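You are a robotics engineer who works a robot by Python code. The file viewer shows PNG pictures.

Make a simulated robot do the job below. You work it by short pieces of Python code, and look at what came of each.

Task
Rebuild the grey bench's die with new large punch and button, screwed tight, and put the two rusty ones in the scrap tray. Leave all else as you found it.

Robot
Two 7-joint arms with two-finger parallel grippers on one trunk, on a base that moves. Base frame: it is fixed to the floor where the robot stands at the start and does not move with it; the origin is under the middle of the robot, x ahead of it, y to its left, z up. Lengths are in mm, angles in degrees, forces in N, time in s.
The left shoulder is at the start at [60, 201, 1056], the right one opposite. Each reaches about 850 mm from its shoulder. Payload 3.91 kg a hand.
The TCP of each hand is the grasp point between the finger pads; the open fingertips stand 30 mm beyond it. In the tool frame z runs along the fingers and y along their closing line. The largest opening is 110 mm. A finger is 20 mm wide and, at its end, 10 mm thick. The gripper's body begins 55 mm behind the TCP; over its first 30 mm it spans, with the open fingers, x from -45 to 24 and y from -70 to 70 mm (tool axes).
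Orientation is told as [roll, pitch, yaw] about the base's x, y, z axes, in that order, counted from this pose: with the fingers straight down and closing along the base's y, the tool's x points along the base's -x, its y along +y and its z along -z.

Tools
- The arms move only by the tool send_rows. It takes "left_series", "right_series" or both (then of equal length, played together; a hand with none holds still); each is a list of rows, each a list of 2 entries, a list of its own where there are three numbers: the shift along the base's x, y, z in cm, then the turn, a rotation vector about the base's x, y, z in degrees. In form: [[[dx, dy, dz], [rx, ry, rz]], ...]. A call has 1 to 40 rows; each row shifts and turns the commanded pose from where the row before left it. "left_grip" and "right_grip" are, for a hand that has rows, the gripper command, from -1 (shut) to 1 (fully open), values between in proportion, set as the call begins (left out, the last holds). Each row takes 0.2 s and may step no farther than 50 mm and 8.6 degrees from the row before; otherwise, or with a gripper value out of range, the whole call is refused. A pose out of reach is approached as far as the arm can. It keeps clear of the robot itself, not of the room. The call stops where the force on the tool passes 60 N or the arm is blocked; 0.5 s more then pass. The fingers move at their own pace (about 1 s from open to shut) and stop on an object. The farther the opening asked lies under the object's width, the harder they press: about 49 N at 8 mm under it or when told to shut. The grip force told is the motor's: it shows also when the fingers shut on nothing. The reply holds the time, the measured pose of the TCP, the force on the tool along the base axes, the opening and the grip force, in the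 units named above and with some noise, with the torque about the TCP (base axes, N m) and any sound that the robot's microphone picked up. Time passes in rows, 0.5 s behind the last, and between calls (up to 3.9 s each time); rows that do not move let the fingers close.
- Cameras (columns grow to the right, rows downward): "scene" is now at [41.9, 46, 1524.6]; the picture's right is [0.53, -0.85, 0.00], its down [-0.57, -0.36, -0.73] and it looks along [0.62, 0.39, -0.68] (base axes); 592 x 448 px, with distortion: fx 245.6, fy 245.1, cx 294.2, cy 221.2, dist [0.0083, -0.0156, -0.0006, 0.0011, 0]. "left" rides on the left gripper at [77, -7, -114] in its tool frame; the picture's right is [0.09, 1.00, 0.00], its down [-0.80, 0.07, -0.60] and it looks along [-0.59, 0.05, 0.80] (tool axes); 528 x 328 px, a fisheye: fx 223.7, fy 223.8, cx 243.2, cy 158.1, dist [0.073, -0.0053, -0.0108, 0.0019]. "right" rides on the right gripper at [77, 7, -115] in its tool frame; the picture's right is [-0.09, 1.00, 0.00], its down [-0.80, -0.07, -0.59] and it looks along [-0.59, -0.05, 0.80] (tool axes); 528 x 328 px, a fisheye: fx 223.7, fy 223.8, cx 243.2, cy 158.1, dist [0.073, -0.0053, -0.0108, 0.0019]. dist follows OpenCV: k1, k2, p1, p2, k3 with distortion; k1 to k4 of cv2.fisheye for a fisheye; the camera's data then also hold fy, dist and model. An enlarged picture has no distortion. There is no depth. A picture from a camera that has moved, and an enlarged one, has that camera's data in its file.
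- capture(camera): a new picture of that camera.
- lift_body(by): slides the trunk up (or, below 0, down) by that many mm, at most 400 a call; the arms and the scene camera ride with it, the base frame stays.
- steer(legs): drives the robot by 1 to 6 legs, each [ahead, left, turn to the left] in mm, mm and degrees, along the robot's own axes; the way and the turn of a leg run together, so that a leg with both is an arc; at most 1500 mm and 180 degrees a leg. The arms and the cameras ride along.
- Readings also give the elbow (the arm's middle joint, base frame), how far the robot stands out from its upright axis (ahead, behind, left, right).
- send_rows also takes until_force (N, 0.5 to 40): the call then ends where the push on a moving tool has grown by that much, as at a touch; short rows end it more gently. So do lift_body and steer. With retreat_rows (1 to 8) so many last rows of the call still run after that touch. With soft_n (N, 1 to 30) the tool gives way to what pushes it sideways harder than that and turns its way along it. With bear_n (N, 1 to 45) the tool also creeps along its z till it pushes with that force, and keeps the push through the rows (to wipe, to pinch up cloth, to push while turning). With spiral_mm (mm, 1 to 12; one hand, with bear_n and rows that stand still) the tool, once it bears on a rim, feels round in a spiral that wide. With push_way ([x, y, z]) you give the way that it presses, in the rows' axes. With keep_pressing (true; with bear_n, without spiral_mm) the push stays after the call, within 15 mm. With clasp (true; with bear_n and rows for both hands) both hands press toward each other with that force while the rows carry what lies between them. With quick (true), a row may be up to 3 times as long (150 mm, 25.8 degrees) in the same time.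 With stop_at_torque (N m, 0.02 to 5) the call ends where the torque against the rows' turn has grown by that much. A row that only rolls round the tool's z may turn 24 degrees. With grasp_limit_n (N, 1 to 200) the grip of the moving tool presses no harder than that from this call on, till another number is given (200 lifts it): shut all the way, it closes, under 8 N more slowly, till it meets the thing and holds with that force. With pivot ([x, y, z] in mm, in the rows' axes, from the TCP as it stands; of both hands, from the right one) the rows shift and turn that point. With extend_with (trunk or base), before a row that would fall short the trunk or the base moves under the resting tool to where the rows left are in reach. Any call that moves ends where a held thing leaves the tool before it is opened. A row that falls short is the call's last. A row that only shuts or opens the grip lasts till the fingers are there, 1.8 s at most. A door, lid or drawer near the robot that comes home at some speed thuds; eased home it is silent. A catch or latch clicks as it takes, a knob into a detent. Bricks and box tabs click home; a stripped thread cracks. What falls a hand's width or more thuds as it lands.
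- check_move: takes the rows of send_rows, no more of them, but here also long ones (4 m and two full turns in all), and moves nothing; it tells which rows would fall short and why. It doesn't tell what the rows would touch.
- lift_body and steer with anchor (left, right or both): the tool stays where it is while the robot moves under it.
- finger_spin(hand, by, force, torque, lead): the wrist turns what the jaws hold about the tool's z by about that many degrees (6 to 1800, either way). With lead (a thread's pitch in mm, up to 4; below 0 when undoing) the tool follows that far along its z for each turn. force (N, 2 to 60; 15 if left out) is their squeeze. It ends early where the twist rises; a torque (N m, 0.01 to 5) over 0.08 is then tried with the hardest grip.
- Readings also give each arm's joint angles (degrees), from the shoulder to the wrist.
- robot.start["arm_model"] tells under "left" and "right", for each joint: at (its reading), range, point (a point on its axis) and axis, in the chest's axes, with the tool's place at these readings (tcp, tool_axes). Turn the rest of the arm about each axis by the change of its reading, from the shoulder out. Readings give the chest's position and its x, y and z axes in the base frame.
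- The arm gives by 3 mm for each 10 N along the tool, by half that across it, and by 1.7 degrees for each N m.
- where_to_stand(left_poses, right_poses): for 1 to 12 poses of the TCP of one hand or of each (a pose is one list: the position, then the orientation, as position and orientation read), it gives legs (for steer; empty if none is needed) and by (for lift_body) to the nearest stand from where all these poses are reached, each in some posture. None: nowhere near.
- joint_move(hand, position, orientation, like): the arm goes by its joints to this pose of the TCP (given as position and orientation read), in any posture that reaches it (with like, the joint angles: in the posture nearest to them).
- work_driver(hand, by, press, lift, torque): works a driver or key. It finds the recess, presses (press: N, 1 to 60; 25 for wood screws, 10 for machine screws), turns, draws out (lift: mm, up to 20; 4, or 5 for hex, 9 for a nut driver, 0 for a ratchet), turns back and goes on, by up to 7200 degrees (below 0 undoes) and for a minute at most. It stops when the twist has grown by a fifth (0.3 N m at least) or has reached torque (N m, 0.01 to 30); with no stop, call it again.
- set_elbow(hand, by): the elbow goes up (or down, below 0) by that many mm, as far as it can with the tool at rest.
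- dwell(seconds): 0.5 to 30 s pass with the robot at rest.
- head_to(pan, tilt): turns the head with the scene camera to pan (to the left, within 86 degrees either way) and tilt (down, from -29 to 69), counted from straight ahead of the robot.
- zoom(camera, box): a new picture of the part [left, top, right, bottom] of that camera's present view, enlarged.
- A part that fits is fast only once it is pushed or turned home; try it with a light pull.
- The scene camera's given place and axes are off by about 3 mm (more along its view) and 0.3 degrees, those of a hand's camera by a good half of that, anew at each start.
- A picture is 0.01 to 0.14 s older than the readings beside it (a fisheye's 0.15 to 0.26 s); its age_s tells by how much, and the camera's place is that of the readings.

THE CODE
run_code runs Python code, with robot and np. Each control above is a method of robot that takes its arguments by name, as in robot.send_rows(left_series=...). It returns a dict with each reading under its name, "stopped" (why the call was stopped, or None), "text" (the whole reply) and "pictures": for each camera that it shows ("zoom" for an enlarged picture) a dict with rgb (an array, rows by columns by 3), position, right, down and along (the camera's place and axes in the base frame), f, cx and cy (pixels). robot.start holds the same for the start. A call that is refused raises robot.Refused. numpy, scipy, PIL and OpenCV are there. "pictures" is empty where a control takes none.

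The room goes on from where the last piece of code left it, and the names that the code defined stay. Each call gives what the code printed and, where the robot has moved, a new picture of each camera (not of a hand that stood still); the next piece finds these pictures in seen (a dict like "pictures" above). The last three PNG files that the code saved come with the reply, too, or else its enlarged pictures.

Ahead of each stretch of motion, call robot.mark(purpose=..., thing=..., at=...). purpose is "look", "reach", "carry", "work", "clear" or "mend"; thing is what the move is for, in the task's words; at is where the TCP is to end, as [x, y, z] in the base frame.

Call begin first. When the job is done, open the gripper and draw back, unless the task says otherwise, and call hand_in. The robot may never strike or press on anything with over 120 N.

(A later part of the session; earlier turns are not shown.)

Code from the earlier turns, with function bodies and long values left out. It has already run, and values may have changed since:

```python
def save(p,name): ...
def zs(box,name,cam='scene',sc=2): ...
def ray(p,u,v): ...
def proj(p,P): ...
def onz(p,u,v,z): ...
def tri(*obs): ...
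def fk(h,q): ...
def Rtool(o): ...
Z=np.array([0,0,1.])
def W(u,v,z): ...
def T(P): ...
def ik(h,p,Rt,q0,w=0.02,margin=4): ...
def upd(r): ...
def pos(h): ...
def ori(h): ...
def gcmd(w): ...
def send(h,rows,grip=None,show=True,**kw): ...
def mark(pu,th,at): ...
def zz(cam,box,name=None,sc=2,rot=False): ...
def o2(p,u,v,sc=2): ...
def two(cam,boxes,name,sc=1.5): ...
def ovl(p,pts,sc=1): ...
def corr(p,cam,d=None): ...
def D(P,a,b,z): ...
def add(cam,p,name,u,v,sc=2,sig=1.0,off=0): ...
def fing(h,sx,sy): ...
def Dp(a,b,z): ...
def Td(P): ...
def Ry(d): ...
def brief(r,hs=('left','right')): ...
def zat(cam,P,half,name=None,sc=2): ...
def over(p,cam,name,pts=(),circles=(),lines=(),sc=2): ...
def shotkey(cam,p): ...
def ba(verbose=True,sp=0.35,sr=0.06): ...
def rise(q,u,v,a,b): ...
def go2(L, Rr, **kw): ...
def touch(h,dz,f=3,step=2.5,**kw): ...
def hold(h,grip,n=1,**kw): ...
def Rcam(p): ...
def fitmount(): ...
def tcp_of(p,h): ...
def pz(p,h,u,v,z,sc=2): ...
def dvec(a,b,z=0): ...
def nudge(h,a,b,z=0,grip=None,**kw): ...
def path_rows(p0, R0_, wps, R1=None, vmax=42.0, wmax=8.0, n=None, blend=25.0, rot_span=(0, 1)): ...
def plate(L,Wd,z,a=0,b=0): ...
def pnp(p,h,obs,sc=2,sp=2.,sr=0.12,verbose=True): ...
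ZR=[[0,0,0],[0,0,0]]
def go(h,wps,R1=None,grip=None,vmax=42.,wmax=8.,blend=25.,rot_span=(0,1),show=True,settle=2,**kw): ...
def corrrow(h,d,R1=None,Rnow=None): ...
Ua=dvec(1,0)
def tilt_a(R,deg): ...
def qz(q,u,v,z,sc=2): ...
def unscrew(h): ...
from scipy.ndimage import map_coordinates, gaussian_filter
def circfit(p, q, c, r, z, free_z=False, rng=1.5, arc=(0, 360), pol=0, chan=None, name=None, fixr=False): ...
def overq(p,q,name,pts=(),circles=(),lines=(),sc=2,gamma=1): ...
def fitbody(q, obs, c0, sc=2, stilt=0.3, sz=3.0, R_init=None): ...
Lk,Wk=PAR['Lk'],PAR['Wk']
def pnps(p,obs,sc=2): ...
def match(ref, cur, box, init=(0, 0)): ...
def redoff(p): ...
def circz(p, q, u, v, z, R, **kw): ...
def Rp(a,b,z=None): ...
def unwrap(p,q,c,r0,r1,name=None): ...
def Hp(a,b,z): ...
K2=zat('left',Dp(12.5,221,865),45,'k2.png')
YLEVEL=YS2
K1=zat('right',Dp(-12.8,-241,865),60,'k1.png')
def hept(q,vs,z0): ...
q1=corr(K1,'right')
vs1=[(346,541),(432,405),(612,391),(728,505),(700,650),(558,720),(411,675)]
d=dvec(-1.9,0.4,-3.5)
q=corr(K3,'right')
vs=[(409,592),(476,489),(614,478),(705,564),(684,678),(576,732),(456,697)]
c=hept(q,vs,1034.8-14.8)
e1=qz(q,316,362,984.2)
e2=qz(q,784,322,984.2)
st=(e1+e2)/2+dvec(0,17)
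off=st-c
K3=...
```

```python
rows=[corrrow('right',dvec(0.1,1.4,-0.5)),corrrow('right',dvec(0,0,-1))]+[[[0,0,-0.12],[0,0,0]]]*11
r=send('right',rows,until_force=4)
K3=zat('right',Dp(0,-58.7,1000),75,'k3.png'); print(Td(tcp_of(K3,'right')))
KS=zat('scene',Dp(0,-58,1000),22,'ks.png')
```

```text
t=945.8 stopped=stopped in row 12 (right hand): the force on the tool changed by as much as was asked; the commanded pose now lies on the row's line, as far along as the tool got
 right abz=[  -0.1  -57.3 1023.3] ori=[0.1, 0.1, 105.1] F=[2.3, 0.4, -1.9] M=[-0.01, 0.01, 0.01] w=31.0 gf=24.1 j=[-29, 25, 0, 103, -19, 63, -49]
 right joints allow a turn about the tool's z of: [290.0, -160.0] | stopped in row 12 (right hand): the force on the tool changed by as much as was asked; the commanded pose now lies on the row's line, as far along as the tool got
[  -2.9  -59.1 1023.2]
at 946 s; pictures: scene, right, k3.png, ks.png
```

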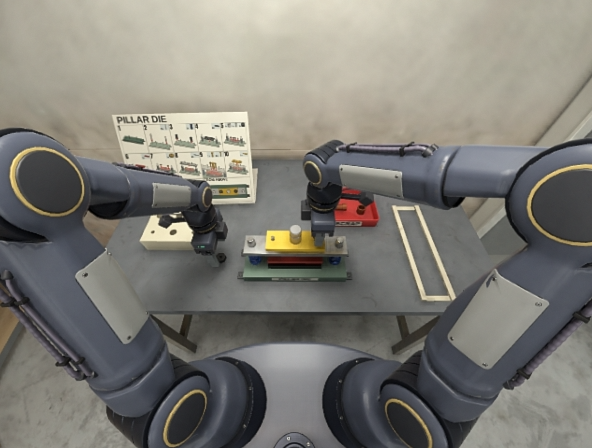

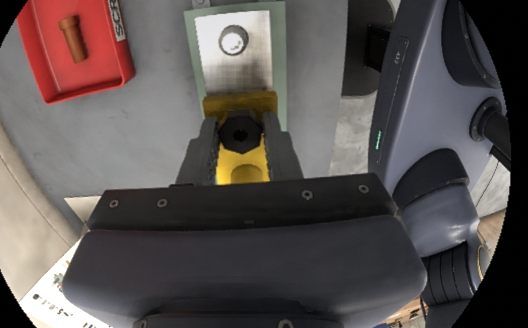

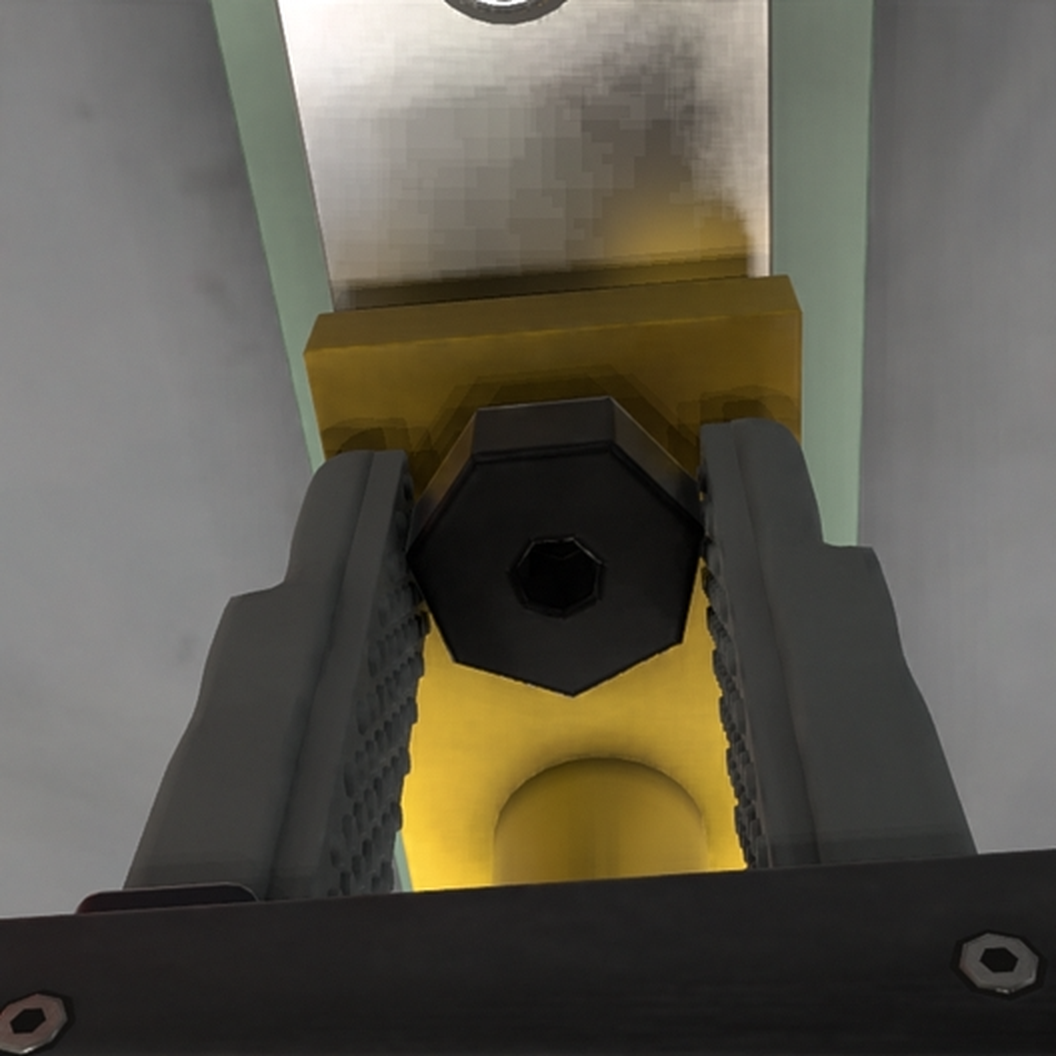

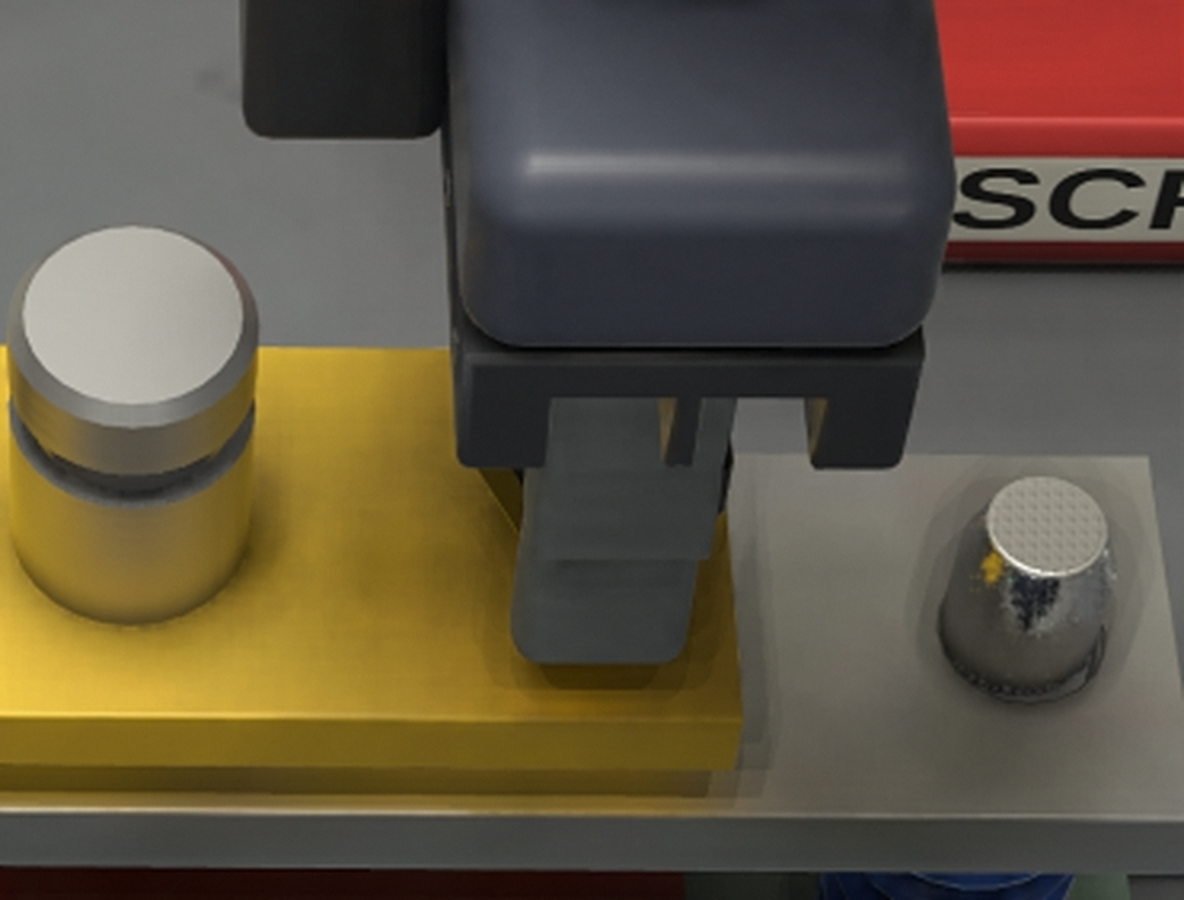

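```python
mark('work','right knob',Dp(0,-58.7,1019))
r=upd(robot.finger_spin(hand='right',by=1080,force=18,lead=1.25)); brief(r,('right',))
K3=zat('right',Dp(0,-58.7,1000),75,'k3.png'); print(Td(tcp_of(K3,'right')))
KS=zat('scene',Dp(0,-58,1000),22,'ks.png')
YS2=zat('scene',Dp(0,0,975),42,'ys2.png')
```

```text
t=1010.9 stopped=None
 right abz=[  -1.2  -58.8 1019. ] ori=[-0.7, 0.0, -76.0] F=[-0.4, 0.3, -0.5] M=[-0.01, 0.02, 0.01] w=48.2 gf=0.1 j=[-65, 34, -49, 103, 7, 61, 107]
 fingers rolled: 1080.0 | strokes: 7
[   1.7  -58.9 1021.7]
at 1011 s; pictures: scene, right, k3.png, ks.png, ys2.png
```

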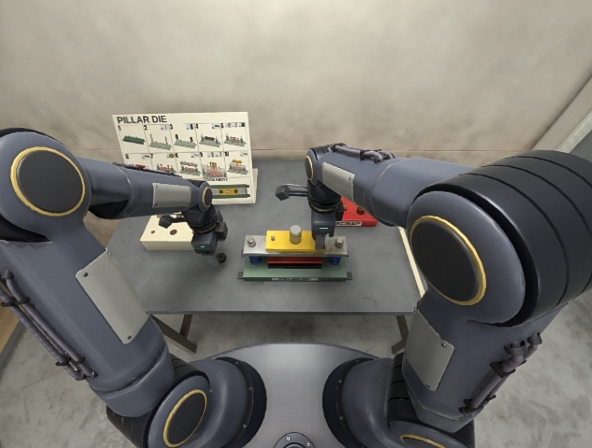

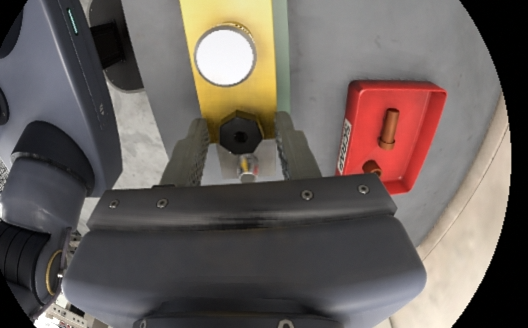

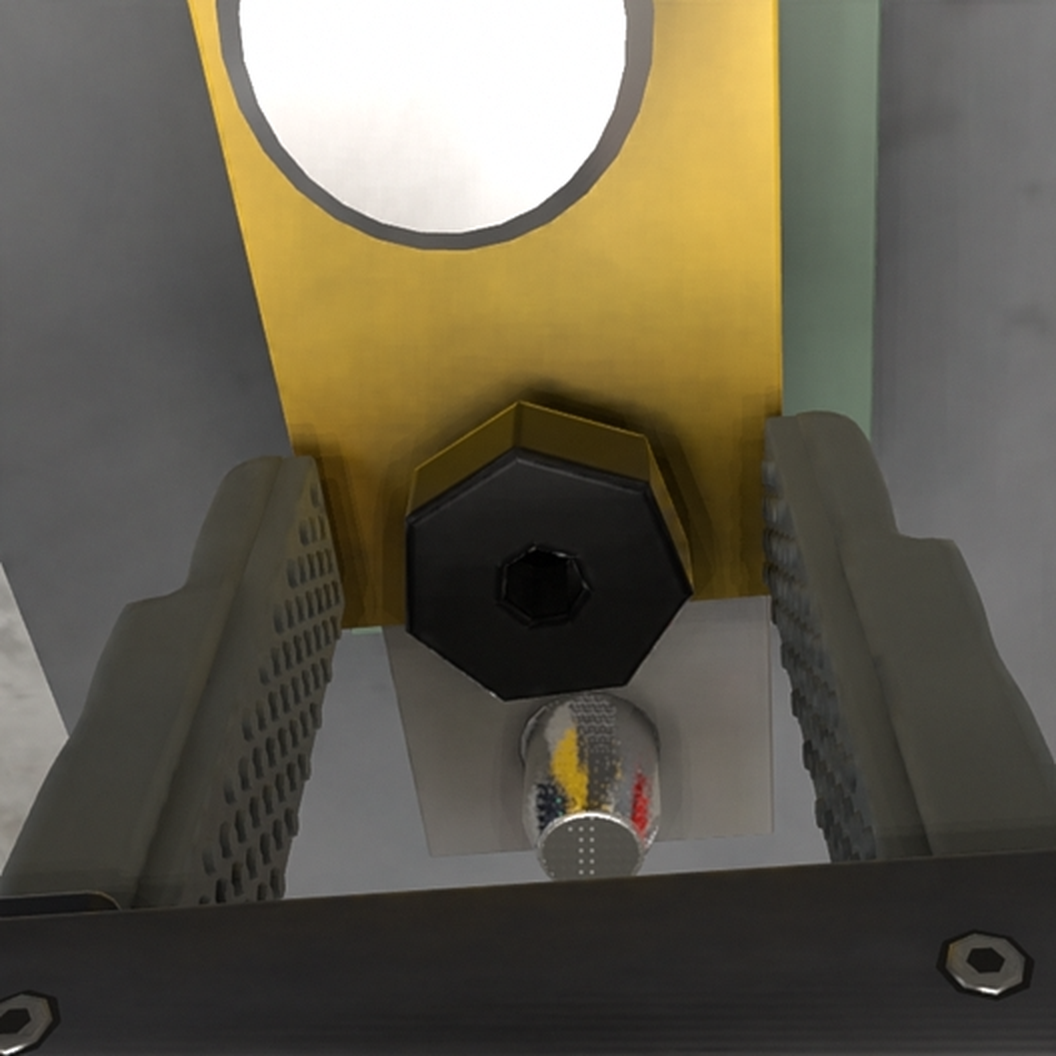

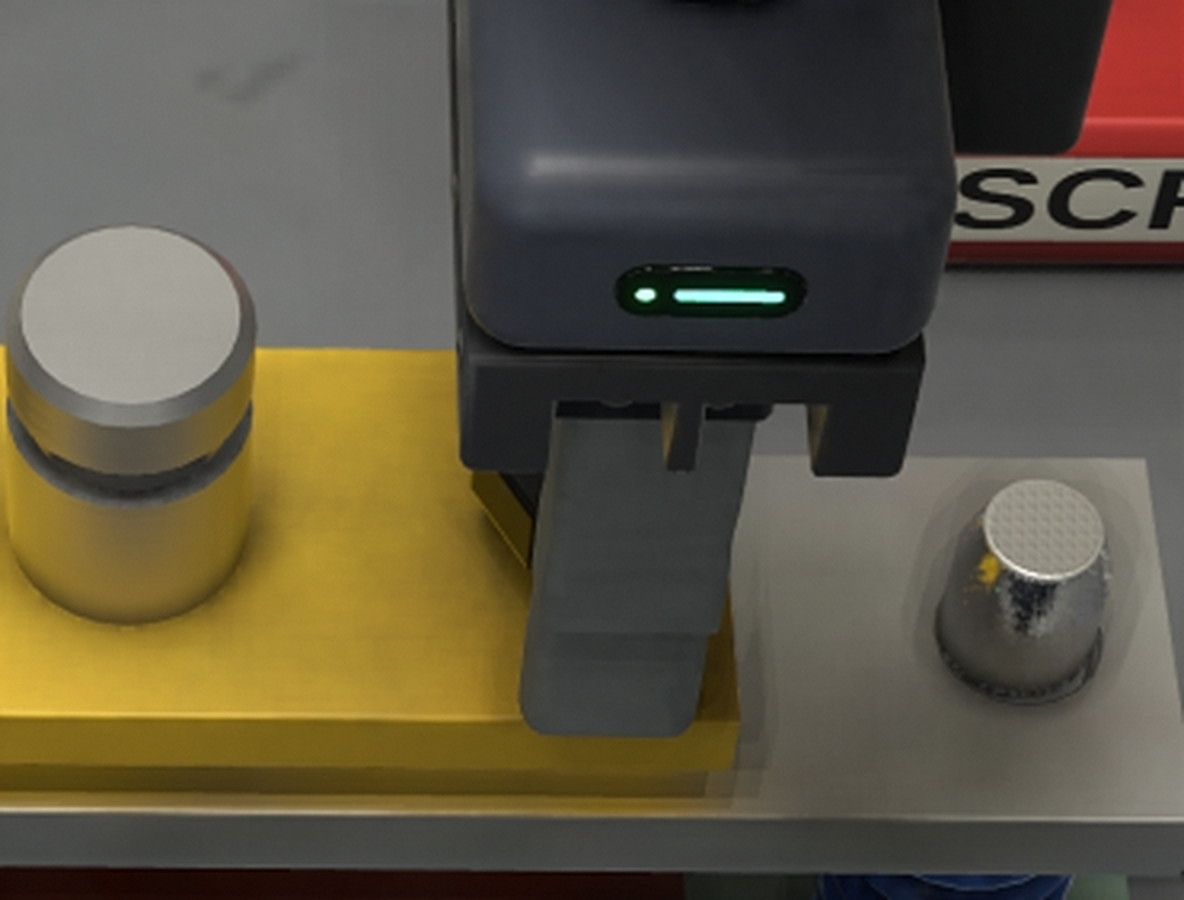

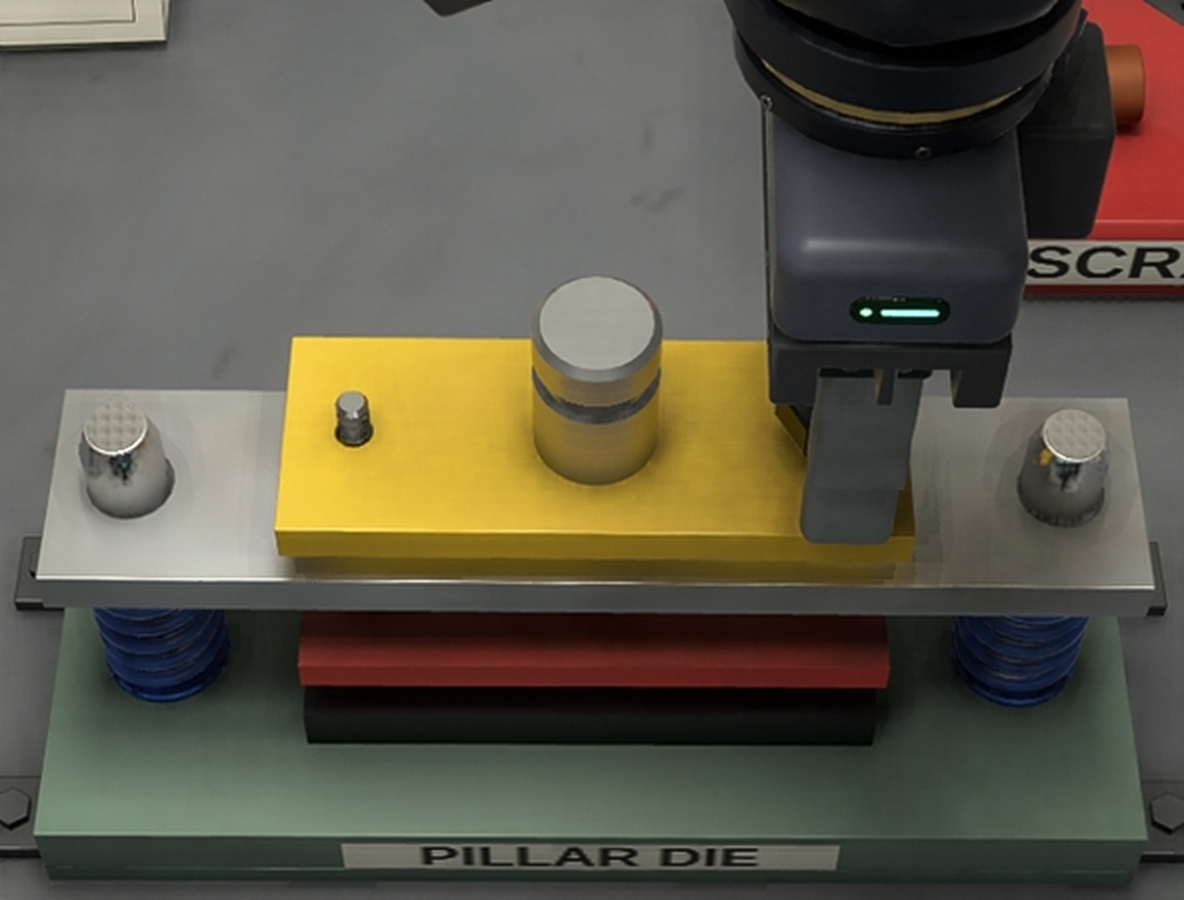

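```python
q=corr(K3,'right')
vs=[(404,516),(519,446),(647,482),(694,593),(629,686),(504,700),(405,631)]
c=hept(q,vs,1005)
for z in (982,984.2,986):
    A=[Td(qz(q,u,v,z)) for u,v in ((187,0),(296,455),(778,0),(783,410),(345,628),(765,595))]
    print(z,np.round(A[2][0]-A[0][0],2),np.round(A[3][0]-A[1][0],2),A[4],A[5])
K5=zat('right',Dp(0,-58.7,1000),30,'k5.png')
```

```text
hept [   1.1  -59.9 1005. ] R [16.3 16.1 16.  16.1 16.3 16.  16.3] z for R16 1006.2
982 57.18 56.95 [-26.9 -77.9 982. ] [ 26.4 -78.2 982. ]
984.2 56.36 56.14 [-26.3 -76.5 984.2] [ 26.2 -76.8 984.2]
986 55.69 55.47 [-25.9 -75.3 986. ] [ 26.1 -75.7 986. ]
at 1011 s; pictures: k5.png
```

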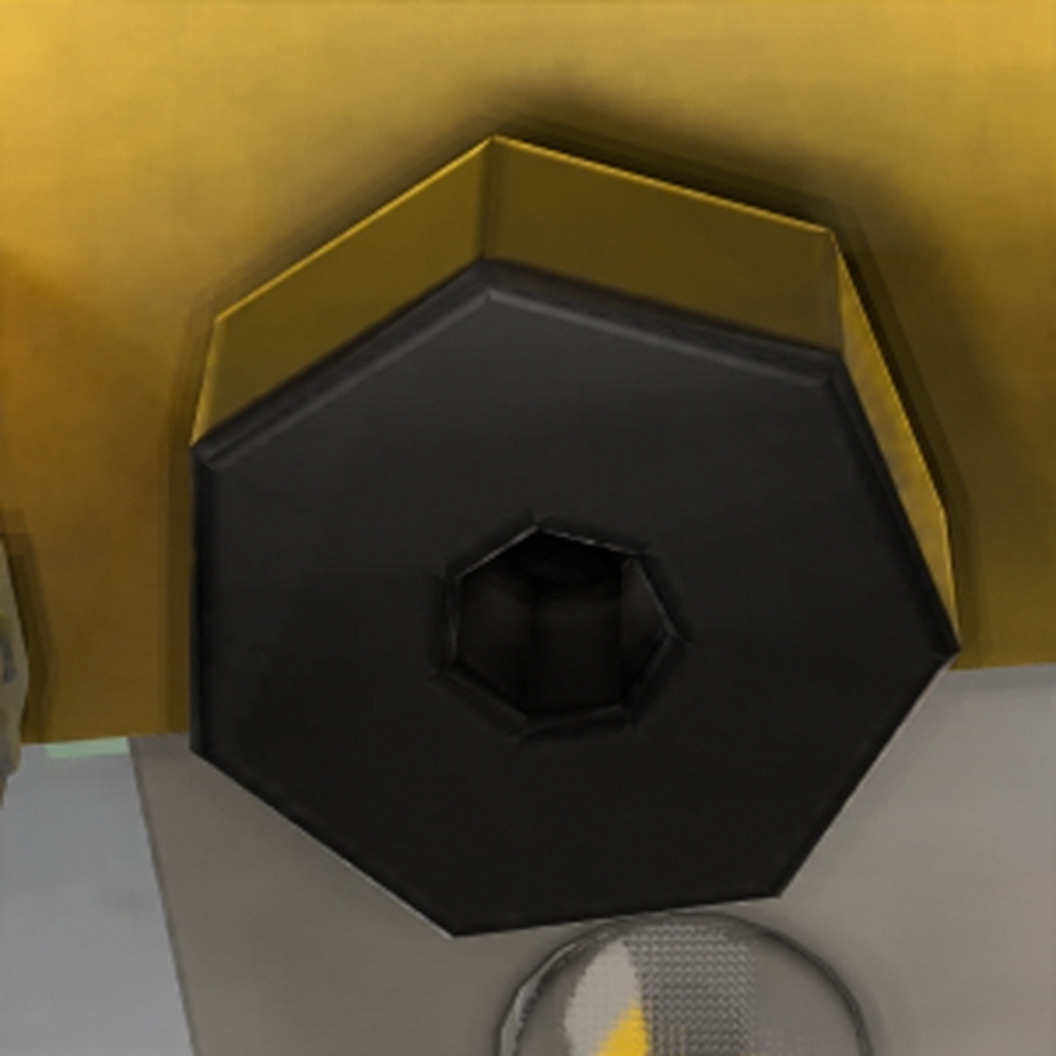

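```python
TB=[255,230,329,286]
def tiltpic():
    ps_=[zz('scene',[258,236,298,266]) for _ in range(2)]
    p=ps_[0]; p=dict(p); p['rgb']=np.mean([x['rgb'].astype(float) for x in ps_],0); return p
def edge_z(p,a,bs,z0,rng=2.5,sign=0,ch=None):
    q=corr(p,'scene'); img=np.stack([gaussian_filter(p['rgb'][...,i].astype(float),0.8) for i in range(3)],-1)
    zz_=np.linspace(z0-rng,z0+rng,101); prof=0
    for b in bs:
        uv=proj(q,np.array([Dp(a,b,z) for z in zz_]))
        prof=prof+np.stack([map_coordinates(img[...,i],[uv[:,1],uv[:,0]],order=1) for i in range(3)],1)
    g=np.gradient(prof@np.array(ch),axis=0); g=np.abs(g) if sign==0 else sign*g
    k=np.argmax(g); w=np.clip(g-g[k]*.5,0,None)*(np.abs(zz_-zz_[k])<1.5); return float((w*zz_).sum()/w.sum())
def tilt():
    p=tiltpic()
    yb=edge_z(p,Wk,np.linspace(55,70,16),984.2,4,0,[1,1,-2])   # back top edge of the plate, left end
    hb=edge_z(p,Wk,np.linspace(90,100,11),960.4,3,0,[1,1,1])   # back top edge of the holder
    return yb,hb,yb-hb
T0=tilt(); print(T0,tilt())
```

```text
code119:13: RuntimeWarning: invalid value encountered in scalar divide
  k=np.argmax(g); w=np.clip(g-g[k]*.5,0,None)*(np.abs(zz_-zz_[k])<1.5); return float((w*zz_).sum()/w.sum())
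(nan, 959.8748647023773, nan) (nan, 959.8739629716191, nan)
at 1011 s; pictures: 528_zoom.png, 529_zoom.png, 530_zoom.png
```

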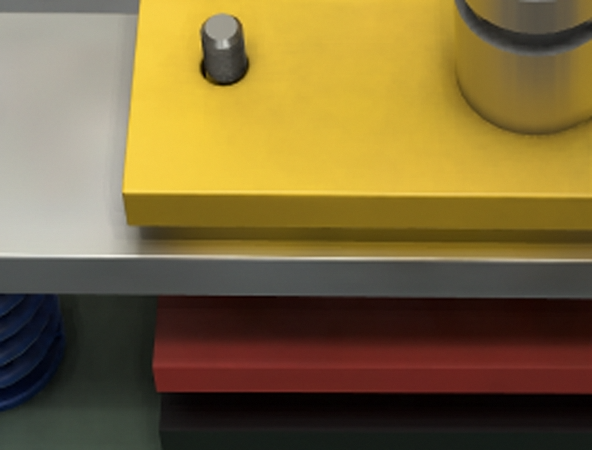

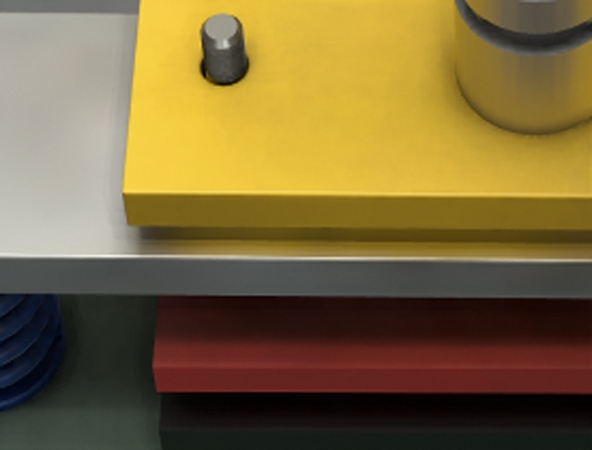

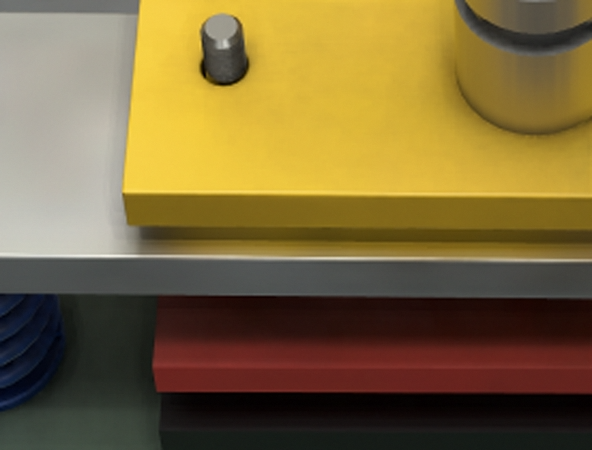

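```python
def tilt():
    p=zz('scene',[258,233,298,263],'tilt.png',1)
    yb=edge_z(p,-Wk,np.linspace(55,70,16),984.2,5,1,[1,1,0])
    hb=edge_z(p,-Wk,np.linspace(84,98,15),960.4,3,1,[1,1,1])
    return np.round([yb,hb,yb-hb],2)
T0=tilt(); print(T0,tilt())
totR=1080
if np.isfinite(T0).all():
    for i in range(3):
        r=upd(robot.finger_spin(hand='right',by=150,force=18,lead=1.25)); brief(r,('right',))
        T1=tilt(); print('tilt',T1,T1[2]-T0[2])
        if r['stopped'] or 'twist' in r['text'] or abs(T1[2]-T0[2])>0.3: break
        totR+=150
K3=zat('right',Dp(0,-58.7,1000),75,'k3.png')
```

```text
[982.6 959.7  22.9] [982.6 959.7  22.9]
t=1028.4 stopped=None
 right abz=[  -0.7  -60.2 1019.6] ori=[-0.5, -0.8, -106.1] F=[0.2, -0.4, -0.5] M=[-0.01, 0.0, -0.02] w=48.2 gf=0.0 j=[-72, 40, -61, 103, 16, 63, 128]
 fingers rolled: 150.0 | strokes: 3
tilt [982.5 959.5  22.9] 0.07000000000000028
t=1045.4 stopped=None
 right abz=[   0.8  -59.7 1019.2] ori=[-0.1, -1.2, -136.2] F=[-0.7, 0.0, 0.5] M=[0.0, -0.01, 0.02] w=47.8 gf=0.1 j=[-75, 45, -68, 102, 24, 65, 152]
 fingers rolled: 150.0 | strokes: 2
tilt [982.5 959.6  22.9] 0.029999999999997584
t=1061.1 stopped=None
 right abz=[   1.   -60.2 1019.7] ori=[0.2, -0.8, -166.3] F=[0.7, 0.0, -0.1] M=[-0.02, -0.02, -0.02] w=47.6 gf=0.0 j=[-79, 54, -79, 103, 35, 70, 172]
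 fingers rolled: 150.0 | strokes: 2
tilt [982.9 959.6  23.2] 0.3299999999999983
at 1061 s; pictures: scene, right, tilt.png, k3.png
```

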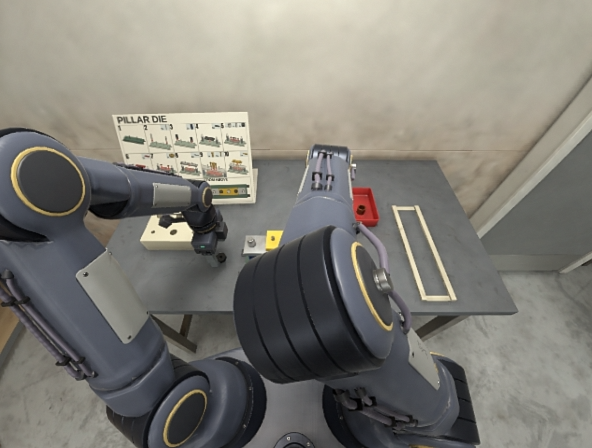

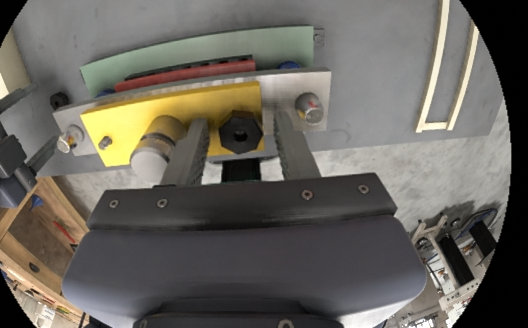

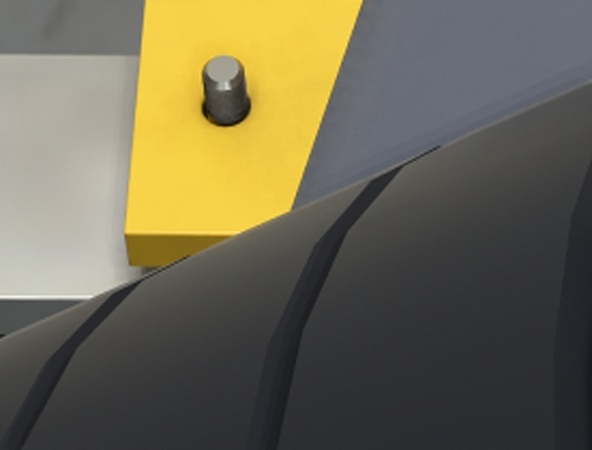

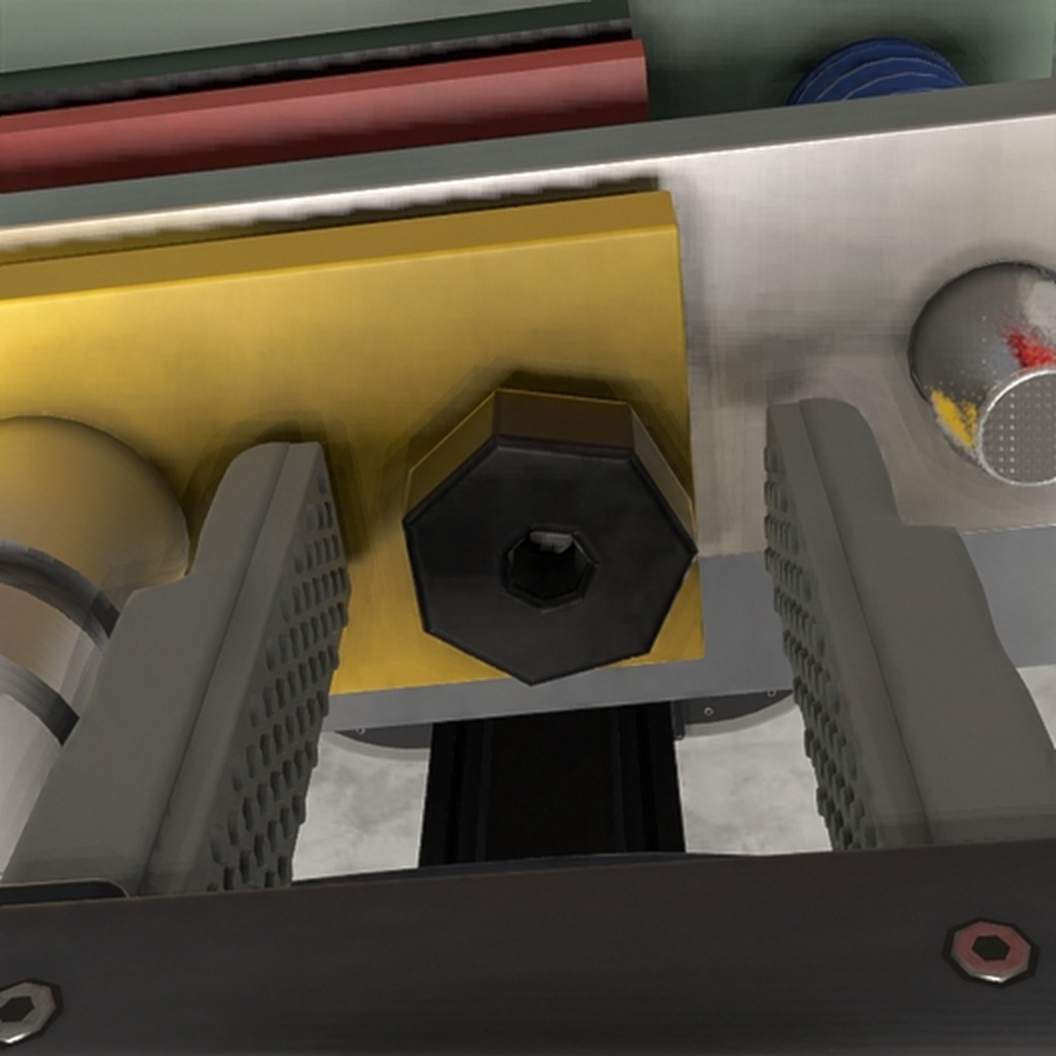

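```python
p=zz('scene',[258,233,298,263],'tilt.png',2)
for bs in (np.linspace(66,72,7),np.linspace(60,66,7)):
    print(edge_z(p,-Wk,bs,984.2,4,1,[1,1,0]))
print(edge_z(p,-Wk,np.linspace(88,98,11),960.4,3,1,[1,1,1]))
p=zz('scene',[258,226,298,256],'tilt2.png',2)
print('back',edge_z(p,Wk,np.linspace(55,70,16),984.2,4,0,[1,1,-2]),edge_z(p,Wk,np.linspace(88,98,11),960.4,3,0,[1,1,1]))
print('level ref',edge_z(YLEVEL,Wk,np.linspace(55,70,16),984.2,4,0,[1,1,-2]),edge_z(YLEVEL,Wk,np.linspace(88,98,11),960.4,3,0,[1,1,1]),edge_z(YLEVEL,-Wk,np.linspace(66,72,7),984.2,4,1,[1,1,0]),edge_z(YLEVEL,-Wk,np.linspace(88,98,11),960.4,3,1,[1,1,1]))
K6=zz('right',[60,20,360,220],'k6.png')
print(r['text'])
```

```text
982.9467255910192
982.8562815545349
959.6357064984718
back 983.7112467699596 959.789898164647
level ref 983.9648222078928 960.4621691928127 983.1848241164125 960.105676364259
t: 1061.1
left_position: [629.9, 234.6, 927.8]
left_orientation: [0.1, -0.8, -75.0]
left_contact_force: [-0.5, -0.7, 1.0]
left_mean force: [0.05, 0.02, 0.05]
left_ft_torque: [0.03, 0.04, 0.0]
left_grip_width: 73.9
left_grasp_force: 0.1
left_joint angles: [-21.6, 26.1, -25.1, 113.2, -12.7, 43.2, -82.1]
left_elbow: [414.9, 210.1, 1360.1]
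right_position: [691.8, -40.6, 1019.7]
right_orientation: [0.2, -0.8, -166.3]
right_contact_force: [0.7, 0.0, -0.1]
right_mean force: [0.13, 0.32, -0.43]
right_ft_torque: [-0.02, -0.02, -0.02]
right_grip_width: 47.6
right_grasp_force: 0.0
right_joint angles: [-79.5, 54.9, -79.8, 103.0, 35.9, 70.7, 172.2]
right_elbow: [401.4, -68.1, 1336.4]
trunk travel left (down, up): [-501.0, 89.0]
robot x, y, heading: [291.6, -83.6, 15.2]
stands out: [503.0, 287.0, 325.0, 287.0]
chest position: [291.3, -84.8, 1057.2]
chest axes: [[0.9655, 0.2603, -0.0016], [-0.2603, 0.9655, -0.0007], [0.0013, 0.0011, 1.0]]
head pan, tilt: [-0.1, 52.0]
fingers rolled: 150.0
strokes: 2
at 1061 s; pictures: tilt.png, tilt2.png, k6.png
```

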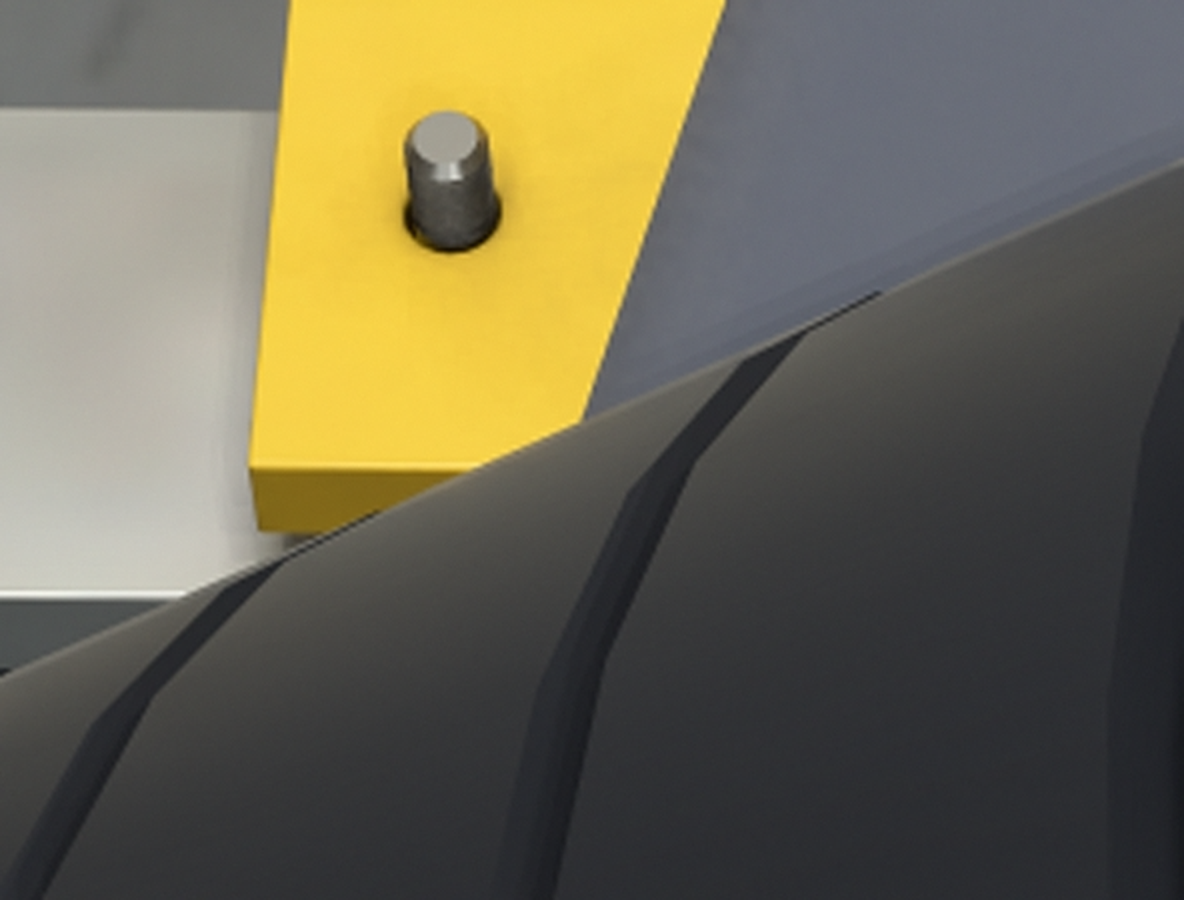

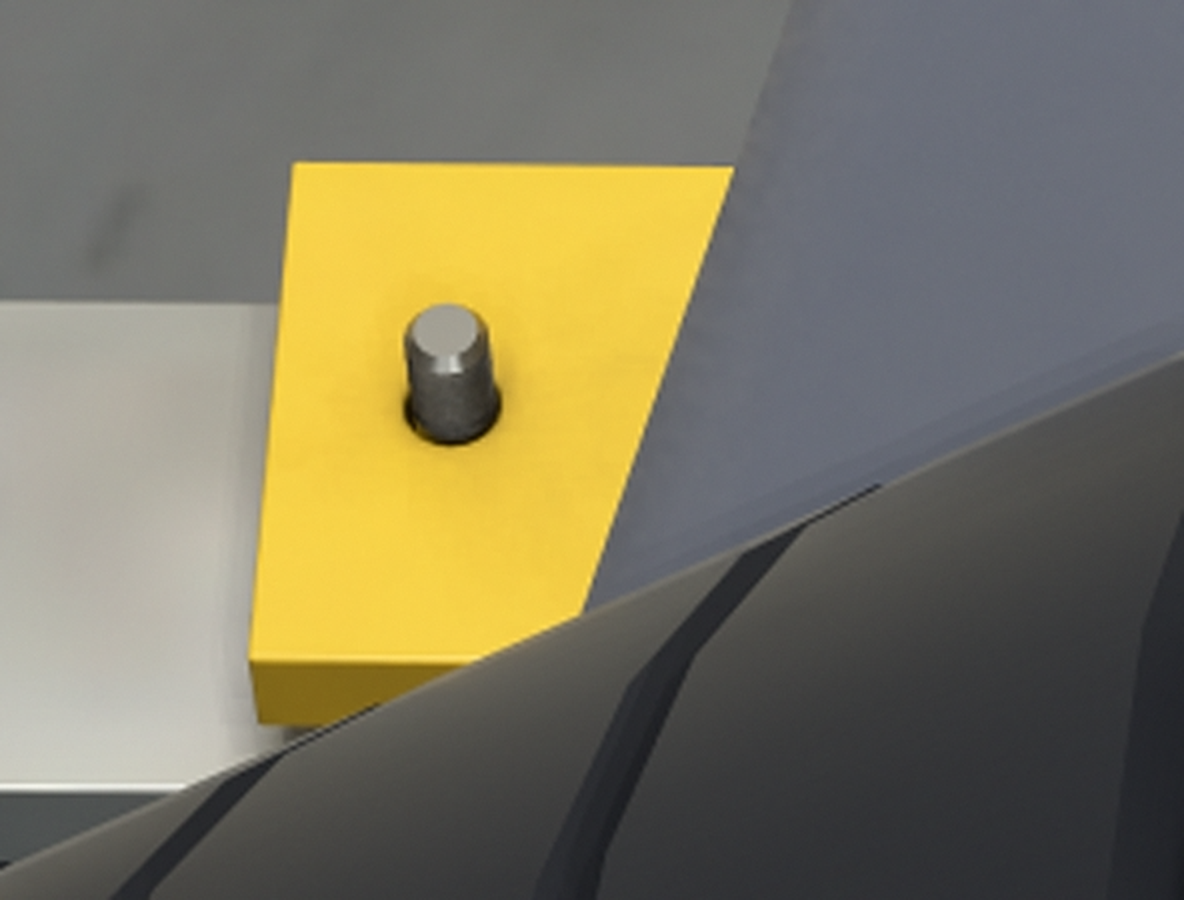

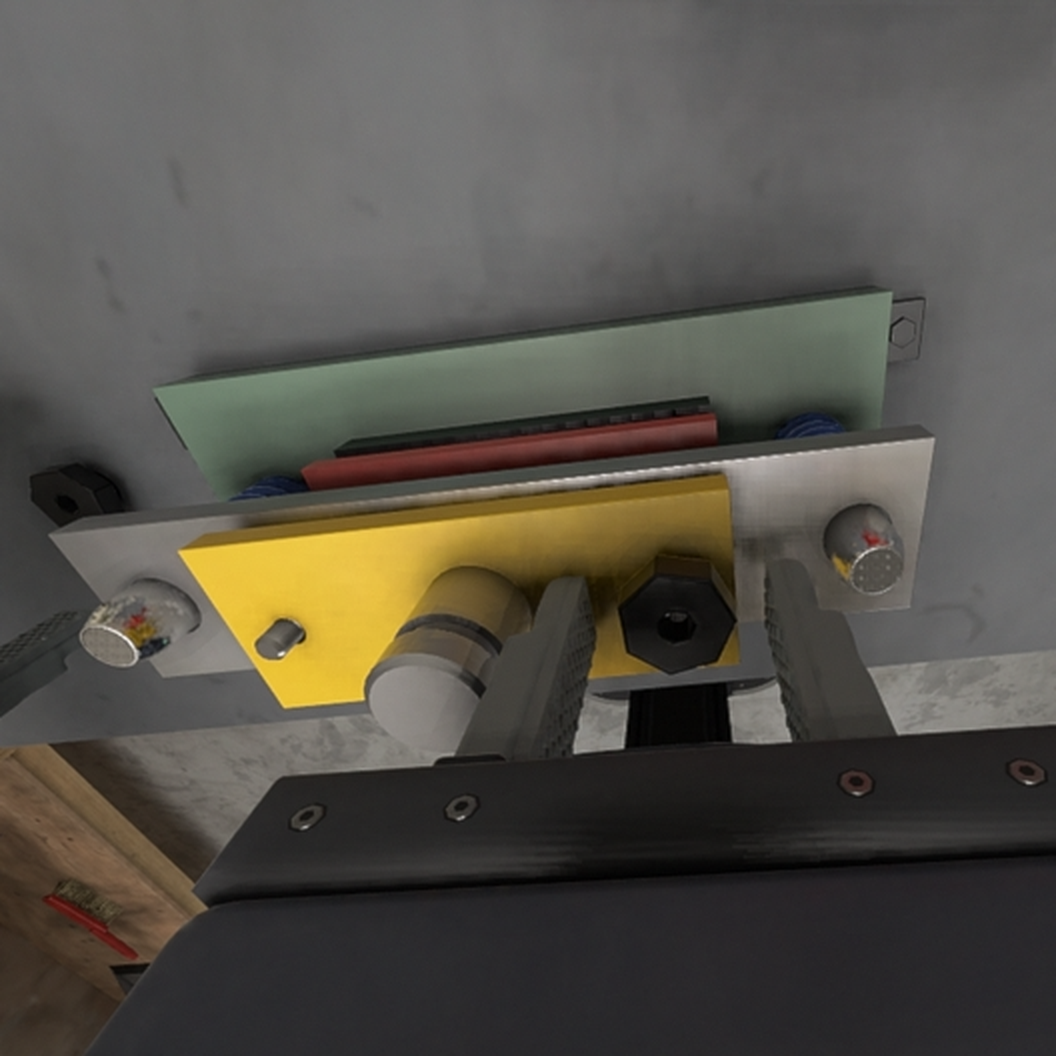

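```python
q=corr(K2,'left')
cL=hept(q,[(341,553),(428,392),(622,366),(756,491),(733,663),(583,753),(414,708)],868.3)
tl=tcp_of(K2,'left'); print(Td(tl))
PKL2=pos('left')+(cL-tl); PKL2[2]=884.0
print(Td(PKL2))
pr=pos('right')
rowsR=path_rows(pr,ori('right'),[pr+Z*62,Dp(0,-215,1085)],(Ry(0),181),wmax=8.3,blend=22,rot_span=(0.12,1))
print(len(rowsR))
print(robot.check_move(right_series=rowsR)['text'])
```

```text
hept [ 14.4 221.7 868.3] R [15.9 16.  15.8 15.9 15.9 15.8 15.9] z for R16 866.9
[ 13.1 220.9 928.2]
[ 14.  222.4 884. ]
28
every row is in reach
at 1061 s; pictures: scene
```

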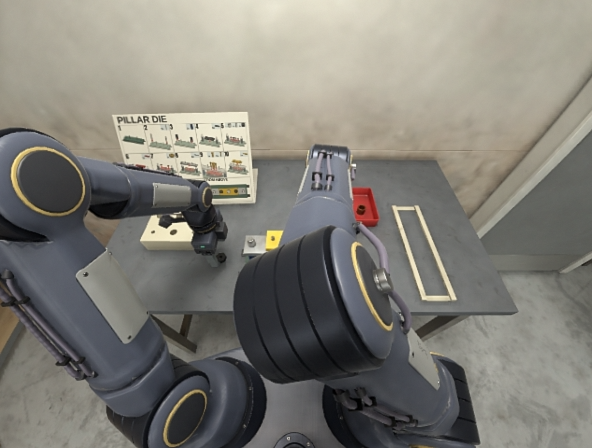

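```python
pl=pos('left'); tgl=pl+dvec(1.3,0.6,-44.2)
n=len(rowsR)
rowsL=[ZR]*(n-9)+path_rows(pl,ori('left'),[tgl],Ry(-90),n=7)+[ZR]*2
mark('reach','left knob',tgl)
r=upd(robot.send_rows(left_series=rowsL,right_series=rowsR,left_grip=gcmd(46))); brief(r)
K2=zat('left',Dp(14,221.5,865),60,'k2.png'); print(Td(tcp_of(K2,'left')))
YS2=zat('scene',Dp(0,0,975),42,'ys2.png')
print(tilt())
```

```text
t=1067.0 stopped=None
 left abz=[ 14.7 219.7 884.4] ori=[-0.3, 0.3, -75.1] F=[0.7, 0.9, -0.4] M=[0.0, 0.01, 0.0] w=45.8 gf=0.1 j=[-19, 32, -24, 114, -12, 35, -81]
 right abz=[  -2.8 -214.  1085.1] ori=[0.0, -0.1, 14.9] F=[0.3, 0.5, 0.3] M=[0.02, -0.03, -0.03] w=47.6 gf=0.0 j=[-60, 13, -57, 102, -8, 71, 6]
 left joints allow a turn about the tool's z of: [120.0, -320.0] | right joints allow a turn about the tool's z of: [230.0, -180.0]
[ 15.9 219.8 885.9]
[983.  959.7  23.3]
at 1067 s; pictures: scene, right, left, k2.png, ys2.png, tilt.png
```

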